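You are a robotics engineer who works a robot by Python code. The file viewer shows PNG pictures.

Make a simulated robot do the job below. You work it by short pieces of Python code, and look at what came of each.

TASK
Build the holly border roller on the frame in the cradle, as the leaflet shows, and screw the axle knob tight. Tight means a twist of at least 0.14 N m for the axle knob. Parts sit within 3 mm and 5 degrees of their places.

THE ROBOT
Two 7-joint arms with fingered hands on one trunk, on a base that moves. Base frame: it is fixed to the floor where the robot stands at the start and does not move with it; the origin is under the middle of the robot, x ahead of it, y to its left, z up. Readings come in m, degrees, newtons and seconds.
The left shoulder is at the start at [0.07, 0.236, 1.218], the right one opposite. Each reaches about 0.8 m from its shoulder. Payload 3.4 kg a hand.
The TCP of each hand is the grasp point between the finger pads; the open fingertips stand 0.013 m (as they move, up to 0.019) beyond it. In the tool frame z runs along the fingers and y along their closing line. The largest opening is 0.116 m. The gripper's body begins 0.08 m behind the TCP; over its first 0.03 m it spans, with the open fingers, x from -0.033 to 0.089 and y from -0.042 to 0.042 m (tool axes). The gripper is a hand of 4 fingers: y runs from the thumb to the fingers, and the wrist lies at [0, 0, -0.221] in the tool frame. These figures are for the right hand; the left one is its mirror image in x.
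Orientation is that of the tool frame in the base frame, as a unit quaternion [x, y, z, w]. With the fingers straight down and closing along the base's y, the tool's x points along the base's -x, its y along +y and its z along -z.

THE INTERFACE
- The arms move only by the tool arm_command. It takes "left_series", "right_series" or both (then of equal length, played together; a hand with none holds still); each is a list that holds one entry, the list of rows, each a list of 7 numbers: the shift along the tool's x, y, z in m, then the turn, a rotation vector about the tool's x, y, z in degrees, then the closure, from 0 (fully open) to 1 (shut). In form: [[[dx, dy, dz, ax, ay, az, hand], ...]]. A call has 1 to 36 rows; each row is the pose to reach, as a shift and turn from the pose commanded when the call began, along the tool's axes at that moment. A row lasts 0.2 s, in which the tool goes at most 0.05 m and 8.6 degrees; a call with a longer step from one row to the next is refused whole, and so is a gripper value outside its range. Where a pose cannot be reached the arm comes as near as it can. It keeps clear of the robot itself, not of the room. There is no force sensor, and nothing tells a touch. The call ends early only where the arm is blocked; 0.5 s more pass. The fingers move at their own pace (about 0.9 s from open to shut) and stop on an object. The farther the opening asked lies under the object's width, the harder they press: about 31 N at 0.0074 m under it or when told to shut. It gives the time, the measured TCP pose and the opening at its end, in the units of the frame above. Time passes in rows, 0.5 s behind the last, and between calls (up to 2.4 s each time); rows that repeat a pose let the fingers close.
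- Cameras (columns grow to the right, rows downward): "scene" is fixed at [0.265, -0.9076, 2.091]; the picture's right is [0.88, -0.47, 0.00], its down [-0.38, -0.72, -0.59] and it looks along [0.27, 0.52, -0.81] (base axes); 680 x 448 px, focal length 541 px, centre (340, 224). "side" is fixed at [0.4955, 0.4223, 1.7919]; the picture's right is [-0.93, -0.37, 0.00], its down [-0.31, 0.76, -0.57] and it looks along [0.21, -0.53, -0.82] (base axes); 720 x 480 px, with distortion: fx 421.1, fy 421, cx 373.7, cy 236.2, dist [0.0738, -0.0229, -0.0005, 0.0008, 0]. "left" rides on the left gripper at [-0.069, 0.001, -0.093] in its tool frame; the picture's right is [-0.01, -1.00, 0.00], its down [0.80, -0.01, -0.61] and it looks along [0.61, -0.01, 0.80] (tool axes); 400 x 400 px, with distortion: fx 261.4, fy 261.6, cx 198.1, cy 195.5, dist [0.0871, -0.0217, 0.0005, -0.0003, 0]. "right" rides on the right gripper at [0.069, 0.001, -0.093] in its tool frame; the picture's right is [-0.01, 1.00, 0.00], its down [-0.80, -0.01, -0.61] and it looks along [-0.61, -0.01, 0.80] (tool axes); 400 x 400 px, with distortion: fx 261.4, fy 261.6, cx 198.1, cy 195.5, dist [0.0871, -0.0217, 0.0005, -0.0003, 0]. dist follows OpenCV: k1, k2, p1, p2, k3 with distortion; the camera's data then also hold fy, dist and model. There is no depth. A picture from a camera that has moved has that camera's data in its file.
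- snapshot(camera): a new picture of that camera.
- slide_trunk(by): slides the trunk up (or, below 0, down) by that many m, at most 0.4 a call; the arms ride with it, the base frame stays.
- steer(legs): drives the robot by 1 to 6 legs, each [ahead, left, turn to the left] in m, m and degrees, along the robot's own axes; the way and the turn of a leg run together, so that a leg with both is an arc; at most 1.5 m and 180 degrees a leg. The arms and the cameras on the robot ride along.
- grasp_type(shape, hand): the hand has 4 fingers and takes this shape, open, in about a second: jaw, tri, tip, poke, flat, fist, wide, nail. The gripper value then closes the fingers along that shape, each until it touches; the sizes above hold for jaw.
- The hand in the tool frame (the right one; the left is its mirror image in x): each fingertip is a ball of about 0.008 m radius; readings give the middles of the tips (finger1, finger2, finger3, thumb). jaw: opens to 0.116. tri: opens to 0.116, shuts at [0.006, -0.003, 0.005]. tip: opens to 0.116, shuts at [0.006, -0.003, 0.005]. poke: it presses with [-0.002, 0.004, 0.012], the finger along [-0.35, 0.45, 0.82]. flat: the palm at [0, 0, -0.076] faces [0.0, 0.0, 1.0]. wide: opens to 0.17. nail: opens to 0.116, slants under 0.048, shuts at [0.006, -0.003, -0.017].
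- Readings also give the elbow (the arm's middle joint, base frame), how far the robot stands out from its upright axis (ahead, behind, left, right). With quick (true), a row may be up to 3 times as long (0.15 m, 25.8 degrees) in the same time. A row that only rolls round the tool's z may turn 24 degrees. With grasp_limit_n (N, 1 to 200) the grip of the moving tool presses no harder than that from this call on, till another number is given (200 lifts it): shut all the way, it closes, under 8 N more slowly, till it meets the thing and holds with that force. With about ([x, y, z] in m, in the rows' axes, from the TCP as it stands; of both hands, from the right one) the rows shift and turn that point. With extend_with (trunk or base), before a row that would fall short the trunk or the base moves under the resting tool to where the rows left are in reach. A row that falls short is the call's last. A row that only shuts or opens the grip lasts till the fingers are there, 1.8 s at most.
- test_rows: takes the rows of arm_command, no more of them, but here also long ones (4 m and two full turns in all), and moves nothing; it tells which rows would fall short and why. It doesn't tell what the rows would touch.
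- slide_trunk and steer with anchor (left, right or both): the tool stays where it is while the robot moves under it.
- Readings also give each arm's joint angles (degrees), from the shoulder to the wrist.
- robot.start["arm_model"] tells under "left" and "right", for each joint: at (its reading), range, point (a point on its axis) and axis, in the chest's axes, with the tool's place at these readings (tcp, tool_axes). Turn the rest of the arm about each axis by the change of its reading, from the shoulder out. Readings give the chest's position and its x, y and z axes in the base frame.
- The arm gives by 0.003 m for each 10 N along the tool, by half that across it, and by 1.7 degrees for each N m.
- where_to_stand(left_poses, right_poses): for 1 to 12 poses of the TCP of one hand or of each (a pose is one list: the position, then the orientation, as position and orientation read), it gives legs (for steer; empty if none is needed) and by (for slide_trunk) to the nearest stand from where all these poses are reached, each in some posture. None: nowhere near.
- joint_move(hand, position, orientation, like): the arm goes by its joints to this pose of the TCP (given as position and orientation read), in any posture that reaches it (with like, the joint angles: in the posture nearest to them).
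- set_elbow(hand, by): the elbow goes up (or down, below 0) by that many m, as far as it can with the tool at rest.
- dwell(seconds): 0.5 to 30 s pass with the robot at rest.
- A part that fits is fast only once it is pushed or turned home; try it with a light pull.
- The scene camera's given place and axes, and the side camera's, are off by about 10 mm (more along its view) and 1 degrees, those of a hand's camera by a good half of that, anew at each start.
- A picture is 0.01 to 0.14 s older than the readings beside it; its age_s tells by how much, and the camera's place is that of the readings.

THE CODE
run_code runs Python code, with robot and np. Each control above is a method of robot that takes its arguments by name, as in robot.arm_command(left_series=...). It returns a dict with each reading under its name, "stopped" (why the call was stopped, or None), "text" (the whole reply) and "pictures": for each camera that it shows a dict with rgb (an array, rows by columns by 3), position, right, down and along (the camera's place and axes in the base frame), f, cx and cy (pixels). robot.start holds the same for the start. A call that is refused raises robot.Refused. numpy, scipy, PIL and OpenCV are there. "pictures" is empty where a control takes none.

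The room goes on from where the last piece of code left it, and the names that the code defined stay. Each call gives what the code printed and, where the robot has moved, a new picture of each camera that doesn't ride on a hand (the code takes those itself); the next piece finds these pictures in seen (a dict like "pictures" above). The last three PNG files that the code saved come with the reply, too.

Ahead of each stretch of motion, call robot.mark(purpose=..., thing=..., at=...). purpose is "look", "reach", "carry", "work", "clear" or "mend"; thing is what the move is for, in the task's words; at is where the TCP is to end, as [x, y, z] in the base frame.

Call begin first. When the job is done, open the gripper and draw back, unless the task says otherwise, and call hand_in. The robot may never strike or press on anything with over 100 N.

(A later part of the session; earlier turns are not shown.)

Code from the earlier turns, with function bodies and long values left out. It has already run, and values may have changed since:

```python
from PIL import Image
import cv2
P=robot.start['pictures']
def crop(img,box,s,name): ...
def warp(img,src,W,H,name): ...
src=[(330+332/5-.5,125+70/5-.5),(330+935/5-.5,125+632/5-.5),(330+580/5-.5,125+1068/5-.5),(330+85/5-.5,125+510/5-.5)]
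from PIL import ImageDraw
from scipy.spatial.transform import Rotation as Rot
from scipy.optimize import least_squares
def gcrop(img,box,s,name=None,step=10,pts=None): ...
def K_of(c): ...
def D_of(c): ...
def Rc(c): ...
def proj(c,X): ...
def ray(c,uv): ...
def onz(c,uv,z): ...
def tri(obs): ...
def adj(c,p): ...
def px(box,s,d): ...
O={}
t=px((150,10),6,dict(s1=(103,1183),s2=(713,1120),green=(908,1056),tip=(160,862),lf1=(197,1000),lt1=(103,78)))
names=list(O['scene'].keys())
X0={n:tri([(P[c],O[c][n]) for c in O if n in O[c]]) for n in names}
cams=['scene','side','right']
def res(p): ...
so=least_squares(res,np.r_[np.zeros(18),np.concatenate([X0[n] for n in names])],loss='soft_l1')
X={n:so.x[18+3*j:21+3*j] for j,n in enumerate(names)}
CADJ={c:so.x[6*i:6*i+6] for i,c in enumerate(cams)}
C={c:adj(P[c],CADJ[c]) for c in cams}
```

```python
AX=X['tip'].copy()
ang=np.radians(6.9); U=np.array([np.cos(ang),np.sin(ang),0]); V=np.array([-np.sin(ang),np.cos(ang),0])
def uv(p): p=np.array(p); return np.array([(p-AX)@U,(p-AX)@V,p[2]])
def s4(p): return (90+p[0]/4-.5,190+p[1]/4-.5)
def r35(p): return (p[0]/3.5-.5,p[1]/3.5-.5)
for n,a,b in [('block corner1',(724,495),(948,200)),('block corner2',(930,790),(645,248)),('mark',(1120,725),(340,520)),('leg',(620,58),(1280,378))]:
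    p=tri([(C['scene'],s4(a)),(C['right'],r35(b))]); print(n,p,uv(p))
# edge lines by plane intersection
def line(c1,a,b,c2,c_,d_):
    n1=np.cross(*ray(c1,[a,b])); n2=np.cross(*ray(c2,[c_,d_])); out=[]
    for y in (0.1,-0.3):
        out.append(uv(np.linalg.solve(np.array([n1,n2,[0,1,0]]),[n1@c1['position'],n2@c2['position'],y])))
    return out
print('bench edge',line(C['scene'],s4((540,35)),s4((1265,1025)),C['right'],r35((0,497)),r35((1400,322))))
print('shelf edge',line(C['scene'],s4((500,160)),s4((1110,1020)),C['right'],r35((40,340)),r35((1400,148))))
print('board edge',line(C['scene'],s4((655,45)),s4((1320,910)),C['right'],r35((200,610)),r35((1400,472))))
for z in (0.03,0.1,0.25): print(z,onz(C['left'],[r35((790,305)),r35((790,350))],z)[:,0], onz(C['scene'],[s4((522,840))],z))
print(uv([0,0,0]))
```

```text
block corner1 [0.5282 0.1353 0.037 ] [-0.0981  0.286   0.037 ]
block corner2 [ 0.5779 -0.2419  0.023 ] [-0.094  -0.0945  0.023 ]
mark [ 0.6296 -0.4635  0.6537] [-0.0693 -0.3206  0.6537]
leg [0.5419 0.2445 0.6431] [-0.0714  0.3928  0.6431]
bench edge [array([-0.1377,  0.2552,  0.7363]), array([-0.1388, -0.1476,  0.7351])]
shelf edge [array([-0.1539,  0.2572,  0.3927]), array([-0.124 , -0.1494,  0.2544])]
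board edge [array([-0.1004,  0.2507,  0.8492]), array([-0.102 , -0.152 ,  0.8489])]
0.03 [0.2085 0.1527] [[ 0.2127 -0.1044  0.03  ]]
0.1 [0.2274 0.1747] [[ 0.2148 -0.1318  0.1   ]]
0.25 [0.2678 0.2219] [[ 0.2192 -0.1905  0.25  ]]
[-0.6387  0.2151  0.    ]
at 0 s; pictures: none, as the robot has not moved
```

```python
AM=robot.start['arm_model']
def fk(h,q,chest_p,chest_R,full=False):
    m=AM[h]; R=np.eye(3); t=np.zeros(3); pts=[]
    for i in range(7):
        a=np.array(m['axis'][i]); a=a/np.linalg.norm(a); p=np.array(m['point'][i])
        pts.append(R@p+t)
        Ri=Rot.from_rotvec(a*np.radians(q[i]-m['at'][i])).as_matrix()
        t=R@(p-Ri@p)+t; R=R@Ri
    Rt=chest_R@R@np.array(m['tool_axes']).T; pt=chest_p+chest_R@(R@np.array(m['tcp'])+t)
    if full: return pt,Rt,[chest_p+chest_R@p for p in pts]
    return pt,Rt
def ik(h,p,R,cp,cR,q0,w=0.00002):
    rg=np.array(AM[h]['range']); q0=np.clip(q0,rg[:,0]+1.1,rg[:,1]-1.1)
    def f(q):
        a,b=fk(h,q,cp,cR); return np.r_[a-p,0.2*Rot.from_matrix(b@R.T).as_rotvec(),w*(q-q0)*np.array([1,1,1,.3,1,.3,.1])]
    s=least_squares(f,q0,bounds=(rg[:,0]+1,rg[:,1]-1)); return s.x,np.linalg.norm(s.fun[:6])
def Rz(d): return Rot.from_euler('z',d,degrees=True).as_matrix()
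RD=np.diag([-1.,1,-1])
def Rhand(h,look,tilt=0):
    # camera looks (horizontally) along azimuth `look`; tilt>0 makes the camera look more steeply down
    s=1 if h=='right' else -1
    R=Rz(look if h=='right' else look+180)@RD
    return R@Rot.from_euler('y',s*tilt,degrees=True).as_matrix()
for h in ('left','right'):
    R=Rhand(h,0,37); print(h,R@np.array([-.61 if h=='right' else .61,0,.8]),R[:,2])
stand=AX+U*(-0.40)+V*0.05; print(stand)
cp=np.array([stand[0],stand[1],1.15]); cR=Rz(-5)
for h,n,z in [('left','brass',.875),('left','core',.93),('left','blackL',.875),('left','redL',.875),('left','cap',.875),('left','tip',1.01),('left','tip',.9),('right','tip',1.01),('right','green',.88),('right','blackR',.875)]:
    for look in (0,-90,180,90):
        p=np.r_[X[n][:2],z]; q,e=ik(h,p,Rhand(h,look),cp,cR,np.array(AM[h]['at']))
        print(h,n,look,q.round(0),round(e,4),fk(h,q,cp,cR,True)[2][3].round(2))
```

```text
left [ 0.0057 -0.     -1.006 ] [-0.6018  0.     -0.7986]
right [ 0.0057  0.     -1.006 ] [-0.6018  0.     -0.7986]
[ 0.2568 -0.1352  0.9963]
left brass 0 [ 123.   58. -146.  132. -116.   71. -171.] 0.1162 [0.51 0.3  1.22]
left brass -90 [ 85.  80. -95. 114. -95.  82.  40.] 0.0 [0.44 0.35 1.14]
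left brass 180 [ 85.  80. -95. 114. -95.  82. -50.] 0.0 [0.44 0.35 1.14]
left brass 90 [  85.   80.  -95.  114.  -95.   82. -140.] 0.0 [0.44 0.35 1.14]
left core 0 [ 131.   66. -146.  143. -100.   93. -171.] 0.1478 [0.48 0.33 1.22]
left core -90 [ 90. 115. -90. 139. -90.  90.  29.] 0.0 [0.28 0.36 1.15]
left core 180 [ 90. 115. -90. 139. -90.  90. -61.] 0.0 [0.28 0.36 1.15]
left core 90 [  90.  115.  -90.  139.  -90.   90. -151.] 0.0 [0.28 0.36 1.15]
left blackL 0 [ 113.   52. -146.  101. -129.   46. -171.] 0.1598 [0.54 0.28 1.2 ]
left blackL -90 [ 84.  45. -91.  49. -90.  84.   9.] 0.0 [0.57 0.25 1.13]
left blackL 180 [ 84.  45. -91.  50. -90.  84. -81.] 0.0 [0.57 0.25 1.13]
left blackL 90 [  84.   45.  -91.   49.  -90.   84. -171.] 0.0 [0.57 0.25 1.13]
left redL 0 [ 119.   59. -146.  121. -124.   67. -171.] 0.1484 [0.51 0.31 1.2 ]
left redL -90 [ 85.  73. -94.  94. -92.  82.  25.] 0.0 [0.47 0.34 1.14]
left redL 180 [ 85.  73. -94.  94. -92.  82. -65.] 0.0 [0.47 0.34 1.14]
left redL 90 [  85.   73.  -94.   94.  -92.   82. -155.] 0.0 [0.47 0.34 1.14]
left cap 0 [ 125.   55. -146.  143. -105.   72. -171.] 0.0758 [0.51 0.3  1.23]
left cap -90 [  83.   90.  -96.  141. -100.   82.   57.] 0.0 [0.39 0.36 1.14]
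left cap 180 [  83.   90.  -96.  141. -100.   82.  -33.] 0.0 [0.39 0.36 1.14]
left cap 90 [  83.   90.  -96.  141. -100.   82. -123.] 0.0 [0.39 0.36 1.14]
left tip 0 [  88.   22.  -74.  110.  -90.  106. -171.] 0.0338 [0.61 0.15 1.15]
left tip -90 [ 97.  25. -83. 104. -81.  98.  86.] 0.0 [0.61 0.16 1.19]
left tip 180 [ 97.  25. -83. 104. -81.  98.  -4.] 0.0 [0.61 0.16 1.19]
left tip 90 [ 97.  25. -83. 104. -81.  98. -94.] 0.0 [0.61 0.16 1.18]
left tip 0 [ 102.   23. -107.  112.  -90.   76. -171.] 0.0298 [0.61 0.15 1.2 ]
left tip -90 [ 90.  25. -95. 106. -91.  85.  86.] 0.0 [0.61 0.16 1.15]
left tip 180 [ 90.  25. -95. 106. -91.  85.  -4.] 0.0 [0.61 0.16 1.15]
left tip 90 [ 90.  25. -95. 106. -91.  85. -94.] 0.0 [0.61 0.16 1.15]
right tip 0 [-65. 146.  79. 116. -71.  69. 165.] 0.0747 [ 0.51 -0.52  1.25]
right tip -90 [-33. 146.  29. 127.  -0.  22. 171.] 0.1704 [ 0.44 -0.53  1.33]
right tip 180 [-65. 146.  79. 116. 109. -69. 165.] 0.0746 [ 0.51 -0.52  1.25]
right tip 90 [-65. 146.  79. 116. -71.  69.  75.] 0.0746 [ 0.51 -0.52  1.25]
right green 0 [-47. 146.  26. 112. -62.  49. 132.] 0.0 [ 0.48 -0.53  1.29]
right green -90 [-39. 146.   6. 110. -23.  34. 171.] 0.0711 [ 0.46 -0.54  1.31]
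right green 180 [-63. 130.  48. 112. 100. -66. 139.] 0.0 [ 0.47 -0.59  1.22]
right green 90 [-47. 146.  26. 112. -62.  49.  42.] 0.0 [ 0.48 -0.53  1.29]
right blackR 0 [-40. 135.   1.  92. -47.  49.  88.] 0.0 [ 0.43 -0.58  1.28]
right blackR -90 [-40. 142.  -5.  92. -35.  45. 171.] 0.0 [ 0.45 -0.56  1.3 ]
right blackR 180 [-33. 146. -22. 116.  54.   0. 171.] 0.0879 [ 0.43 -0.55  1.32]
right blackR 90 [-40. 135.   1.  92. -47.  49.  -2.] 0.0 [ 0.43 -0.58  1.28]
at 0 s; pictures: none, as the robot has not moved
```

```python
tg=[('left','brass',.875),('left','core',.93),('left','blackL',.875),('left','redL',.875),('left','cap',.875),('left','knob',.875),('left','tip',1.02),('right','tip',1.02),('right','green',.88),('right','blackR',.875)]
for (u,v,yaw,tz) in [(-.40,.05,-5,1.22),(-.40,.05,-5,1.15),(-.40,0,-5,1.22),(-.40,0,-5,1.15),(-.41,0,-10,1.22),(-.41,-.02,-10,1.18),(-.40,0,0,1.15)]:
    st=AX+U*u+V*v; out=[]
    for h,n,z in tg:
        sh=np.r_[st[:2],tz]+Rz(yaw)@np.array([.067,.236*(1 if h=='left' else -1),0]); out.append(np.linalg.norm(np.r_[X[n][:2],z+.221]-sh))
    print(u,v,yaw,tz,np.round(out,3))
for j4 in (2,20,35,50,90,120,135,144):
    q=np.array(AM['left']['at']); q[3]=j4; pts=fk('left',q,np.zeros(3),np.eye(3),True)[2]; print(j4,np.linalg.norm(pts[5]-pts[1]).round(3),end='; ')
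def quat(R): return Rot.from_matrix(R).as_quat()
print()
print(robot.where_to_stand(left_poses=[list(np.r_[X[n][:2],z,quat(Rhand(h,-90))]) for h,n,z in tg if h=='left'],right_poses=[list(np.r_[X[n][:2],z,quat(Rhand(h,90))]) for h,n,z in tg if h=='right'])['text'])
```

```text
-0.4 0.05 -5 1.22 [0.379 0.268 0.56  0.452 0.271 0.344 0.392 0.43  0.387 0.455]
-0.4 0.05 -5 1.15 [0.362 0.259 0.548 0.438 0.247 0.325 0.402 0.439 0.372 0.441]
-0.4 0 -5 1.22 [0.388 0.294 0.568 0.464 0.276 0.36  0.36  0.455 0.382 0.426]
-0.4 0 -5 1.15 [0.372 0.286 0.557 0.451 0.253 0.342 0.37  0.464 0.366 0.412]
-0.41 0 -10 1.22 [0.383 0.294 0.562 0.46  0.271 0.357 0.346 0.482 0.412 0.452]
-0.41 -0.02 -10 1.18 [0.378 0.3   0.56  0.458 0.262 0.355 0.34  0.496 0.402 0.432]
-0.4 0 0 1.15 [0.388 0.297 0.574 0.466 0.269 0.356 0.391 0.445 0.345 0.396]
2 0.578; 20 0.578; 35 0.568; 50 0.547; 90 0.449; 120 0.339; 135 0.275; 144 0.235; 
legs: None
by: None
at 0 s; pictures: scene, side
```

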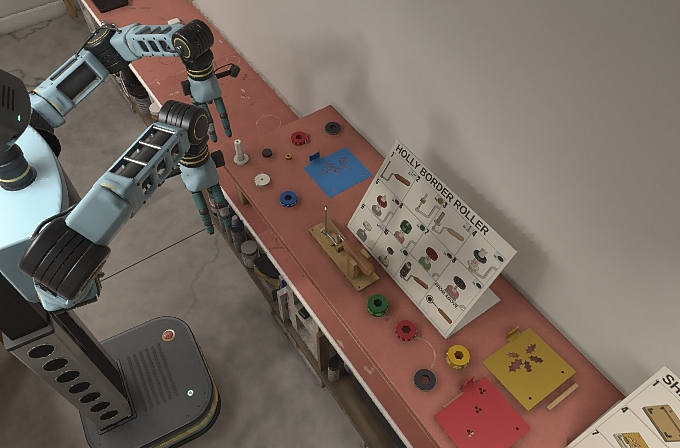

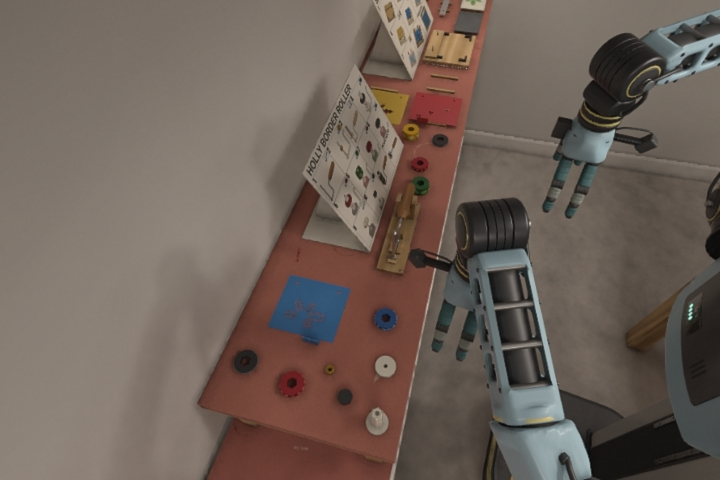

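```python
LOG=[]
def state(r):
    global ST
    ST=r; LOG.append({k:v for k,v in r.items() if k!='pictures'})
    return r
def show(r,hs=('left','right')):
    print('t',r['t'],'stopped',r['stopped'],'base',r['robot x, y, heading'],'chest',r['chest position'])
    for h in hs: print(h,r[h+'_position'],r[h+'_orientation'],r[h+'_grip_width'],r[h+'_joint angles'],'elbow',r[h+'_elbow'])
SN=[]
def snap(h):
    c=robot.snapshot(camera=h)['pictures'][h]; c=dict(c); c['h']=h; c['id']=len(SN)
    if h in('left','right'):
        c['tcp']=np.array(ST[h+'_position']); c['q']=np.array(ST[h+'_orientation']); c['tips']=np.array(ST[h+'_fingertips']); c['shape']=ST[h+'_shape']
    SN.append(c); return c
def big(c,name,s=3): gcrop(c['rgb'],(0,0,c['rgb'].shape[1],c['rgb'].shape[0]),s,name,step=20)
state(robot.start); snap('left'); snap('right')
robot.mark(purpose='reach',thing='brass spacer',at=[0.692,0.18,0.876])
r=state(robot.steer(legs=[[0.266,-0.167,-7]])); show(r)
a=snap('left'); b=snap('right'); big(a,'a.png'); big(b,'b.png')
```

```text
t 2.6 stopped None base [0.2583, -0.1785, -6.5] chest [0.2608, -0.1818, 1.2181]
left [0.7433, -0.1303, 1.1823] [0.057, 0.998, 0.001, -0.001] 0.1164 [103.8, 27.7, -75.0, 85.6, -78.6, 112.0, -28.2] elbow [0.6081, 0.1187, 1.2867]
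right [0.6039, -0.4046, 1.2298] [0.057, 0.998, 0.001, -0.001] 0.1158 [-8.2, 146.6, 37.0, 109.4, -31.4, 85.8, 131.2] elbow [0.3432, -0.5667, 1.4467]
at 3 s; pictures: scene, side, a.png, b.png
```

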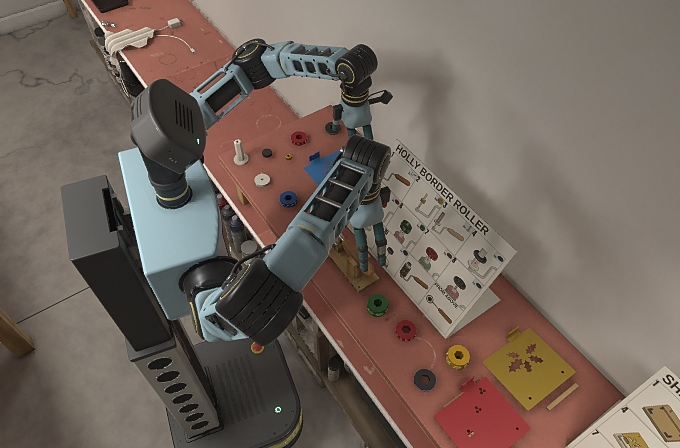

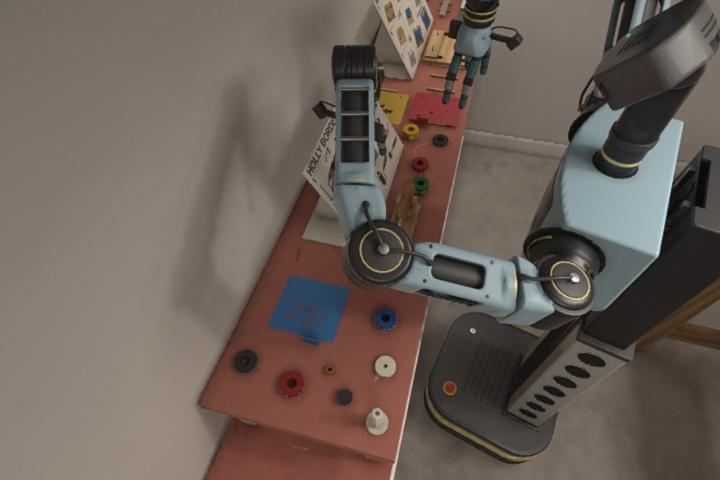

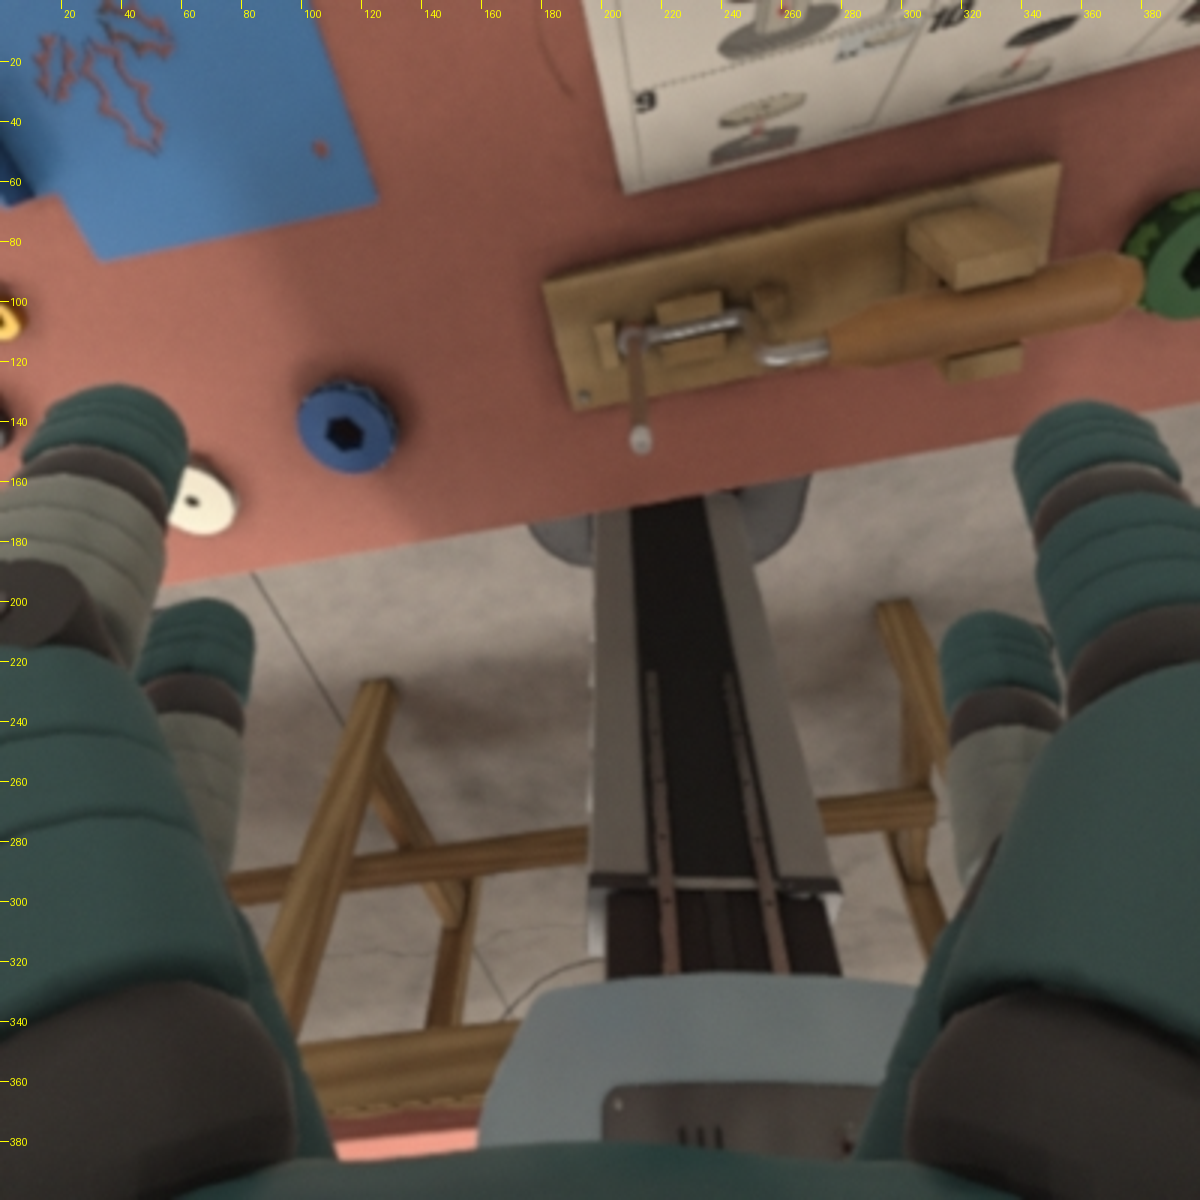

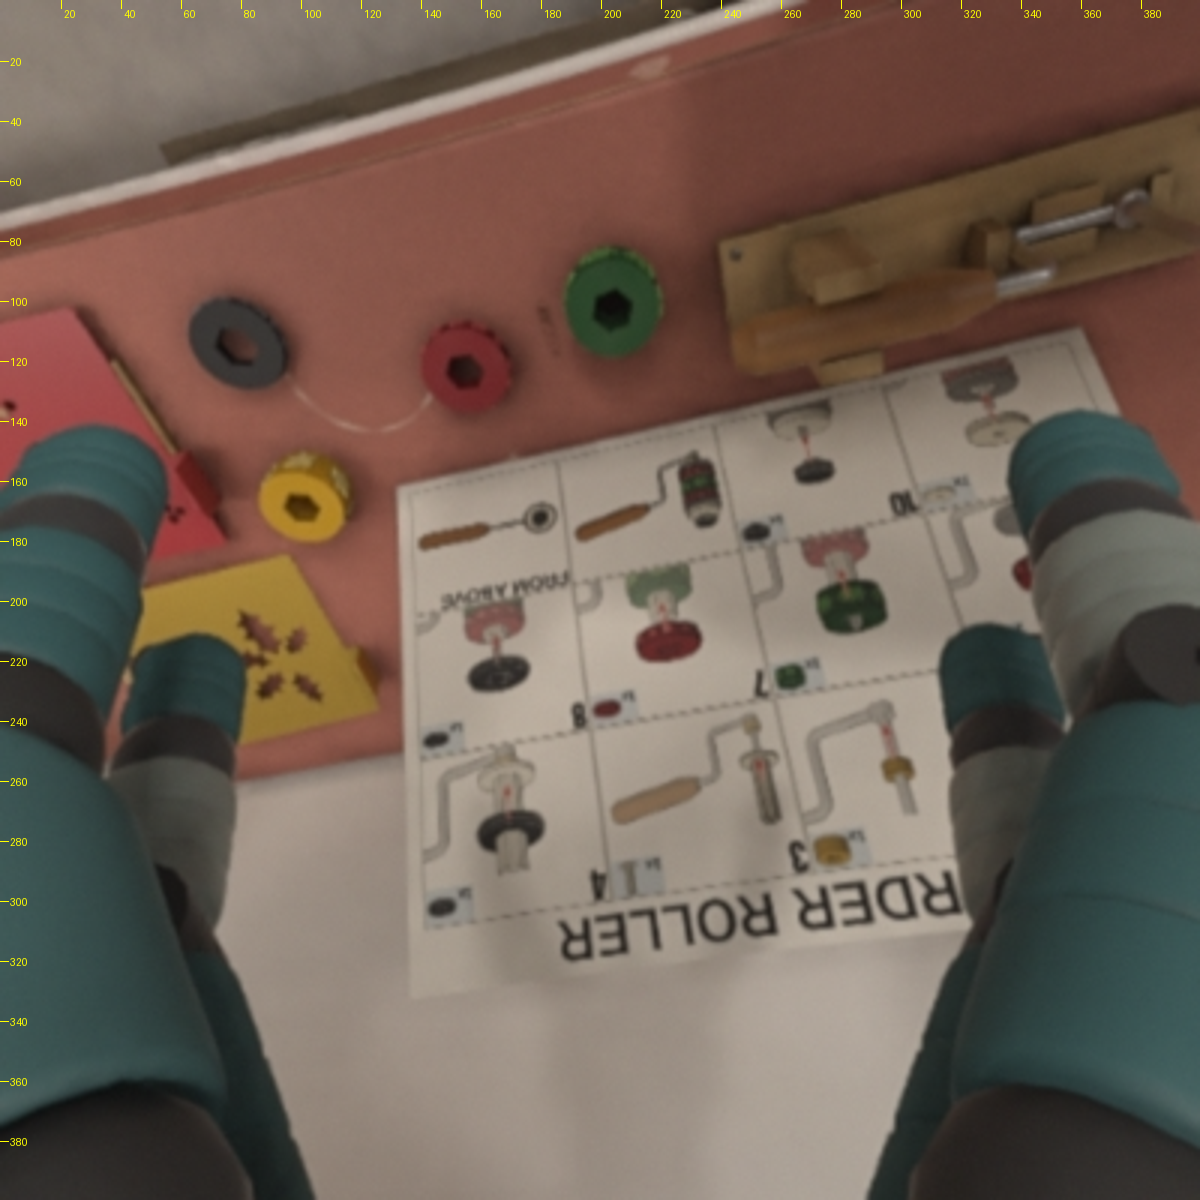

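```python
print(a['position'],a['right'],a['down'],a['along'],a['tcp'],a['q'])
crop(np.ascontiguousarray(b['rgb'][::-1,::-1]),(40,70,275,295),5,'b.png')
r=state(robot.grasp_type(shape='tip',hand='left')); show(r,['left']); print(r['left_fingertips'])
a2=snap('left'); big(a2,'a.png',2.5)
```

```text
[ 0.811  -0.1399  1.2738] [-0.1054 -0.9944 -0.0029] [-0.7887  0.0818  0.6093] [-0.6056  0.0665 -0.793 ] [ 0.7433 -0.1303  1.1823] [ 0.057  0.998  0.001 -0.001]
t 3.5 stopped None base [0.2583, -0.1786, -6.5] chest [0.2609, -0.1811, 1.2189]
left [0.7421, -0.1303, 1.1819] [0.057, 0.998, 0.0, 0.0] 0.1164 [103.9, 27.8, -75.0, 85.7, -78.5, 112.0, -28.2] elbow [0.6081, 0.1187, 1.2867]
[[-0.0196, 0.0653, 0.0044], [0.0185, 0.0662, 0.0046], [0.0186, -0.0663, 0.0047], [-0.0192, -0.0654, 0.0048]]
at 4 s; pictures: scene, side, b.png, a.png
```

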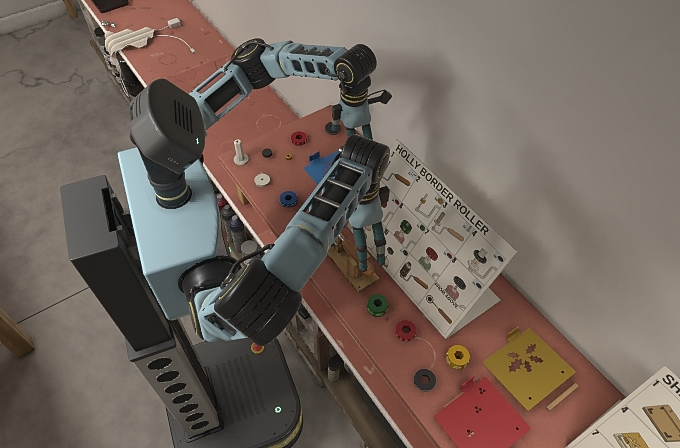

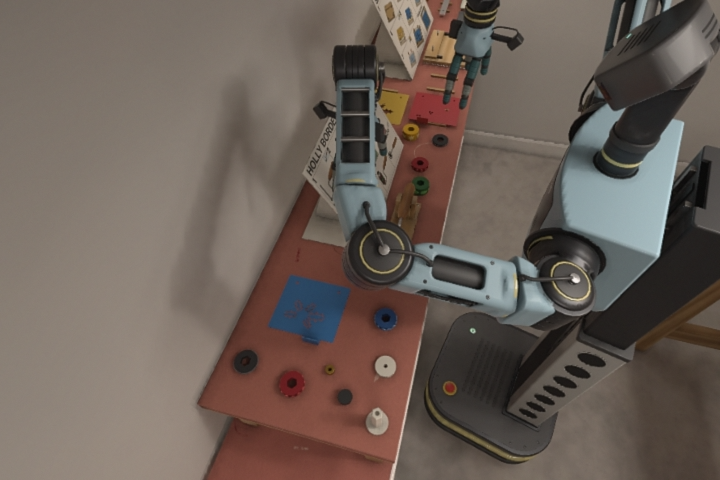

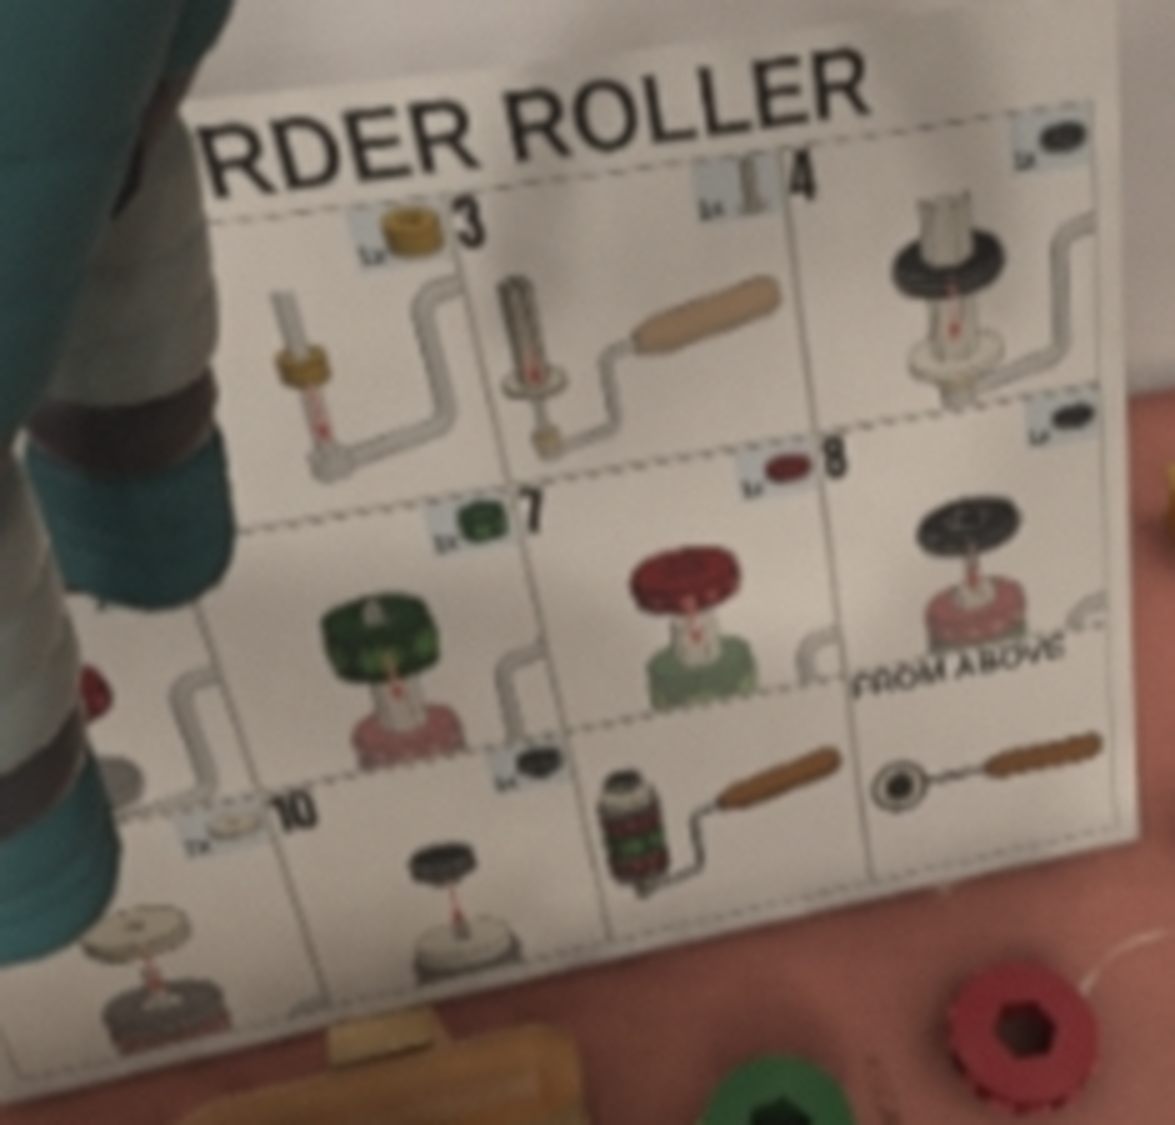

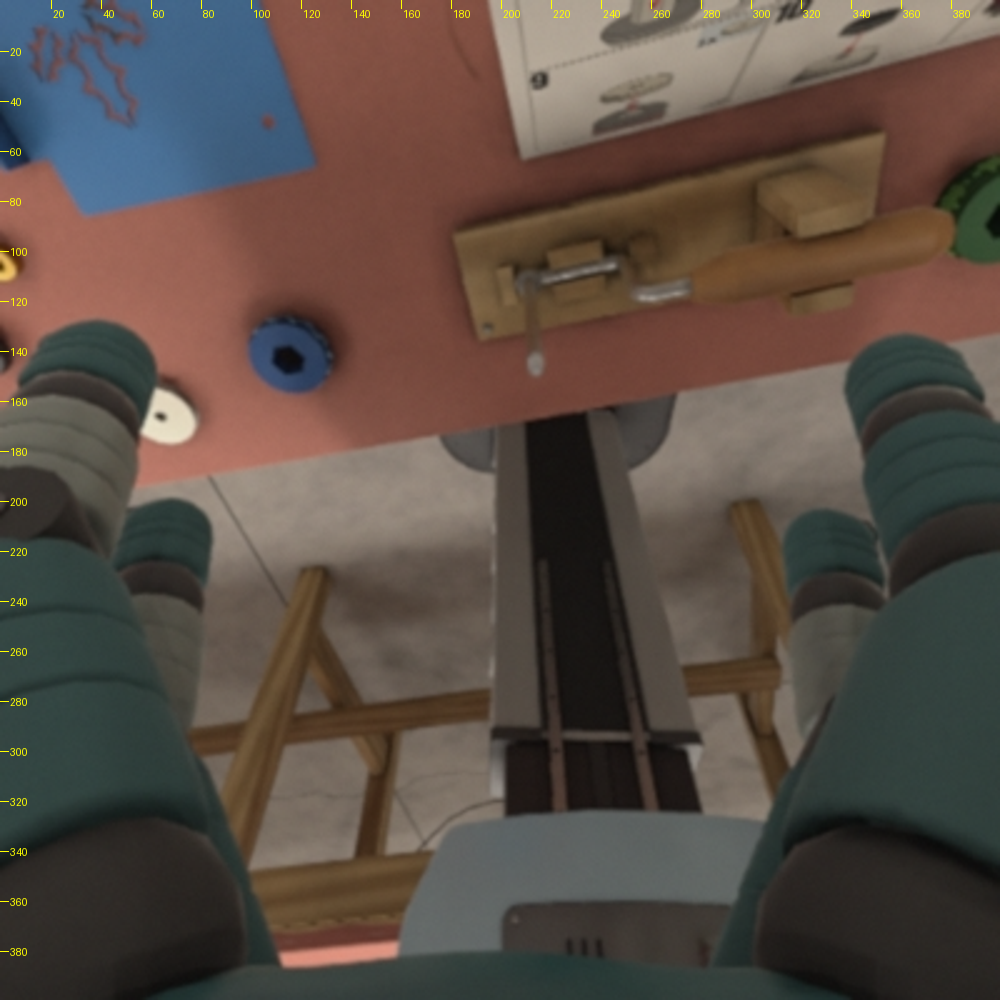

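```python
from scipy.interpolate import PchipInterpolator
from scipy.spatial.transform import Slerp
GR={'left':0.,'right':0.}
def pose(h): return np.array(ST[h+'_position'],float),Rot.from_quat(ST[h+'_orientation']).as_matrix()
CMD={h:pose(h) for h in ('left','right')}
CMD['left']=((np.array(LOG[-1]['left_position'])+np.array(LOG[-2]['left_position']))/2,Rz(-6.55)@RD)
CMD['right']=((np.array(LOG[-1]['right_position'])+np.array(LOG[-2]['right_position']))/2,Rz(-6.55)@RD)
def plan(h,wps,v=0.04,w=7.5,n=None,g=None,gspan=(0,1)):
    """smooth path through waypoints [(p,R)] from the commanded pose; returns list of (p,R,g)"""
    p0,R0_=CMD[h]; ps=[p0]+[np.array(x[0],float) for x in wps]; Rs=[R0_]
    for x in wps: Rs.append(x[1] if x[1] is not None else Rs[-1])
    c=[max(np.linalg.norm(ps[i+1]-ps[i])/v,np.degrees(Rot.from_matrix(Rs[i].T@Rs[i+1]).magnitude())/w,1e-3) for i in range(len(wps))]
    s=np.r_[0,np.cumsum(c)]; sl=Slerp(s,Rot.from_matrix(np.array(Rs)))
    fp=PchipInterpolator(s,np.array(ps)) if len(wps)>1 else (lambda t: ps[0]+(ps[1]-ps[0])*t/s[-1])
    N=n or max(1,int(np.ceil(s[-1]+(1 if s[-1]>1.5 else 0))))
    while True:
        wt=np.ones(N)
        if N>=3: wt[0]=wt[-1]=.5
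        t=np.minimum(np.cumsum(wt)/wt.sum()*s[-1],s[-1]); out=[]
        for i,ti in enumerate(t):
            f=np.clip(((i+1)/N-gspan[0])/(gspan[1]-gspan[0]),0,1)
            out.append((np.array(fp(ti)),sl(ti).as_matrix(),GR[h] if g is None else GR[h]+(g-GR[h])*f))
        pp=[(p0,R0_)]+[o[:2] for o in out]
        if max(max(np.linalg.norm(pp[i+1][0]-pp[i][0])/.048,np.degrees(Rot.from_matrix(pp[i][1].T@pp[i+1][1]).magnitude())/8.4) for i in range(N))<=1: return out
        N+=1
def rows(h,path):
    p0,R0_=CMD[h]
    return [[float(x) for x in np.r_[R0_.T@(p-p0),np.degrees(Rot.from_matrix(R0_.T@R).as_rotvec()),np.clip(g,0,1)]] for p,R,g in path]
def test(**paths):
    r=robot.test_rows(**{h+'_series':[rows(h,p)] for h,p in paths.items()}); print(r['text']); return r
def run(kw=None,quiet=False,**paths):
    N=max(len(p) for p in paths.values())
    paths={h:p+[p[-1]]*(N-len(p)) for h,p in paths.items()}
    r=state(robot.arm_command(**{h+'_series':[rows(h,p)] for h,p in paths.items()},**(kw or {})))
    for h,p in paths.items():
        CMD[h]=p[-1][:2]; GR[h]=p[-1][2]; pm,Rm=pose(h)
        if not quiet: print(h,'rows',N,'err mm',((pm-CMD[h][0])*1e3).round(1),'deg',np.degrees(Rot.from_matrix(Rm@CMD[h][1].T).as_rotvec()).round(2))
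    if not quiet: show(r,list(paths))
    if r['stopped']: print('STOPPED',r['text'])
    return r
_snap=snap
def snap(h):
    c=_snap(h)
    if h in CMD: c['cmd']=(CMD[h][0].copy(),CMD[h][1].copy())
    return c
robot.mark(purpose='reach',thing='brass spacer',at=[0.692,0.18,0.876])
pth=plan('left',[([0.692,0.18,0.965],Rhand('left',180,15))],g=0.62)
test(left=pth)
```

```text
every row is in reach
left fingertips at the last pose, as now bent (base frame): [[0.709, 0.247, 0.966], [0.672, 0.247, 0.957], [0.672, 0.115, 0.956], [0.709, 0.115, 0.966]]
at 4 s; pictures: scene, side
```

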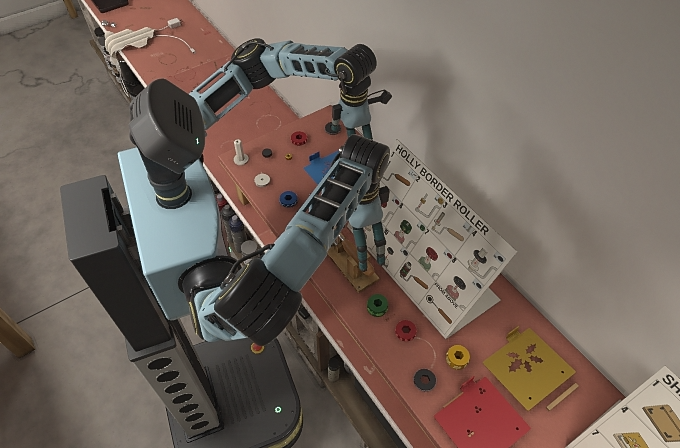

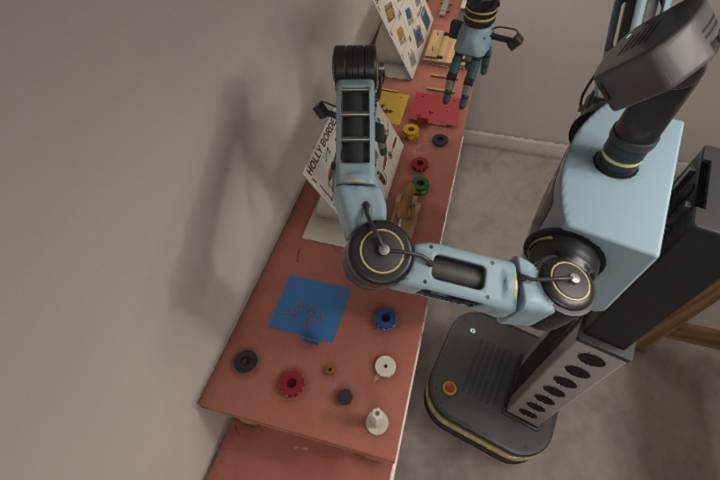

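```python
r=run(left=pth); print(r['left_fingertips'])
a3=snap('left'); big(a3,'a.png',3)
```

```text
left rows 11 err mm [-3.2  1.   1. ] deg [0.1  0.05 0.13]
t 7.0 stopped None base [0.2583, -0.1786, -6.5] chest [0.2589, -0.18, 1.218]
left [0.6888, 0.181, 0.966] [-0.001, 0.991, 0.001, 0.13] 0.0437 [85.5, 100.9, -93.4, 127.4, -102.9, 70.9, -54.6] elbow [0.3579, 0.3208, 1.2192]
[[-0.0188, 0.0301, 0.0031], [0.0192, 0.0298, 0.0044], [0.0192, -0.0296, 0.0041], [-0.019, -0.0291, 0.0048]]
at 7 s; pictures: scene, side, a.png
```

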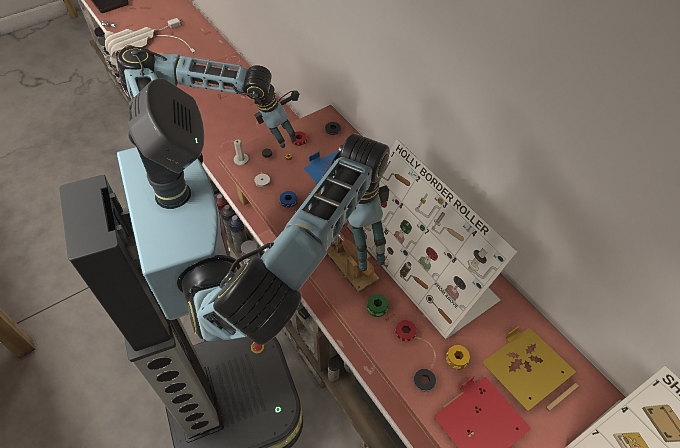

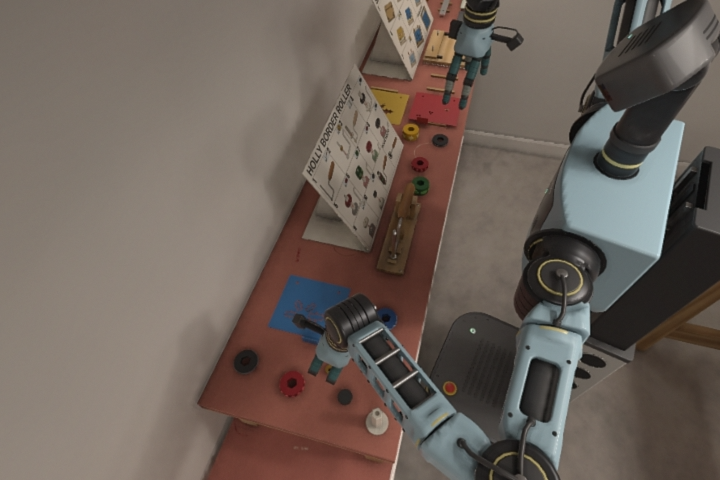

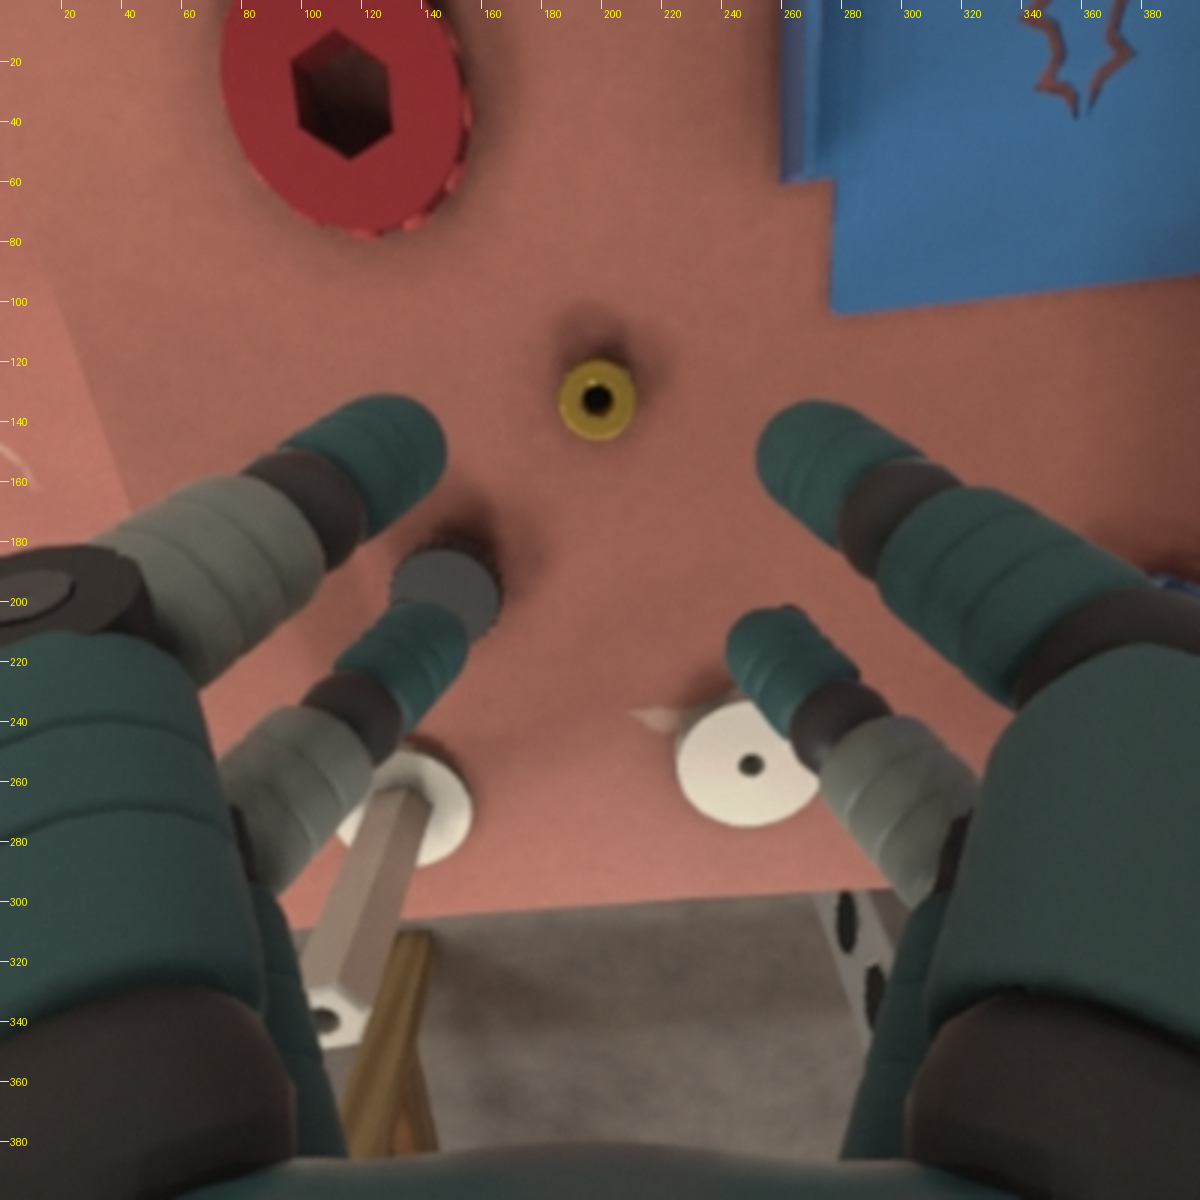

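```python
print(ST['left_shape'],[(c['id'],c['h']) for c in SN])
from scipy.ndimage import map_coordinates, gaussian_filter1d
# nominal mounts from the readings
MOUNT={}
for h in ('left','right'):
    ps=[];Rs=[]
    for c in SN:
        if c['h']==h:
            Rt=Rot.from_quat(c['q']).as_matrix(); ps.append(Rt.T@(c['position']-c['tcp'])); Rs.append(Rt.T@Rc(c))
    print(h,np.array(ps)); MOUNT[h]=(np.mean(ps,0),Rot.from_matrix(np.array(Rs)).mean().as_matrix()); print(MOUNT[h][1].T)
CAL={'left':np.zeros(6),'right':np.zeros(6)}
def toolcam(h,cal=None):
    c0=[c for c in SN if c['h']==h][0]; c={k:c0[k] for k in ('f','fy','cx','cy','dist')}
    c['position']=MOUNT[h][0]; c['right'],c['down'],c['along']=MOUNT[h][1].T
    return adj(c,CAL[h] if cal is None else cal)
def samp(img,pts):
    return np.stack([map_coordinates(img[...,k].astype(float),[pts[...,1],pts[...,0]],order=3,mode='nearest') for k in range(3)],-1)
def edges(img,pts,nrm,L=3,step=.2,thr=4,sign=None):
    """subpixel strongest colour edge along the normals"""
    t=np.arange(-L-1,L+1+1e-6,step); Q=pts[:,None,:]+t[None,:,None]*nrm[:,None,:]
    v=samp(img,Q); g=gaussian_filter1d(v,0.5/step,axis=1,order=1)/step
    m=np.linalg.norm(g,axis=2) if sign is None else g@(np.array(sign)/np.linalg.norm(sign))
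    m[:,np.abs(t)>L+1e-6]=0; i=m.argmax(1); k=np.arange(len(i))
    a,b,c=m[k,i-1],m[k,i],m[k,i+1]; off=0.5*(a-c)/(a-2*b+c-1e-9)
    tt=t[i]+np.clip(off,-1,1)*step; ok=(b>thr)&(np.abs(t[i])<L-step/2)&(pts.min(1)>2)&(pts[:,0]<img.shape[1]-3)&(pts[:,1]<img.shape[0]-3)
    return pts+tt[:,None]*nrm,ok
def sphere_outline(c,X,r,n=72):
    d=X-c['position']; D=np.linalg.norm(d); d=d/D; e1=np.cross(d,c['down']); e1/=np.linalg.norm(e1); e2=np.cross(d,e1)
    a=np.arcsin(r/D); th=np.linspace(0,2*np.pi,n,endpoint=False)
    return proj(c,c['position']+d*np.cos(a)+np.sin(a)*(np.cos(th)[:,None]*e1+np.sin(th)[:,None]*e2))
ims=[]
for c in (SN[4],SN[5],SN[3]):
    tc=toolcam(c['h']); pts=np.vstack([sphere_outline(tc,t,.008) for t in c['tips']])
    ims.append(np.array(gcrop(c['rgb'],(0,110,400,260),3.5,pts=pts,step=20)))
Image.fromarray(np.vstack(ims)).save('a.png')
```

```text
tip [(0, 'left'), (1, 'right'), (2, 'left'), (3, 'right'), (4, 'left'), (5, 'left')]
left [[-0.0693 -0.0009 -0.094 ]
 [-0.0682 -0.0017 -0.0916]
 [-0.067   0.0009 -0.0945]
 [-0.0673 -0.0007 -0.0933]]
[[-0.0086 -1.      0.0013]
 [ 0.7945 -0.0077 -0.6072]
 [ 0.6072 -0.0042  0.7946]]
right [[ 0.0696  0.0018 -0.0919]
 [ 0.07   -0.0014 -0.093 ]]
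[[-0.0093  1.     -0.0003]
 [-0.7947 -0.0076 -0.607 ]
 [-0.607  -0.0054  0.7947]]
at 7 s; pictures: a.png
```

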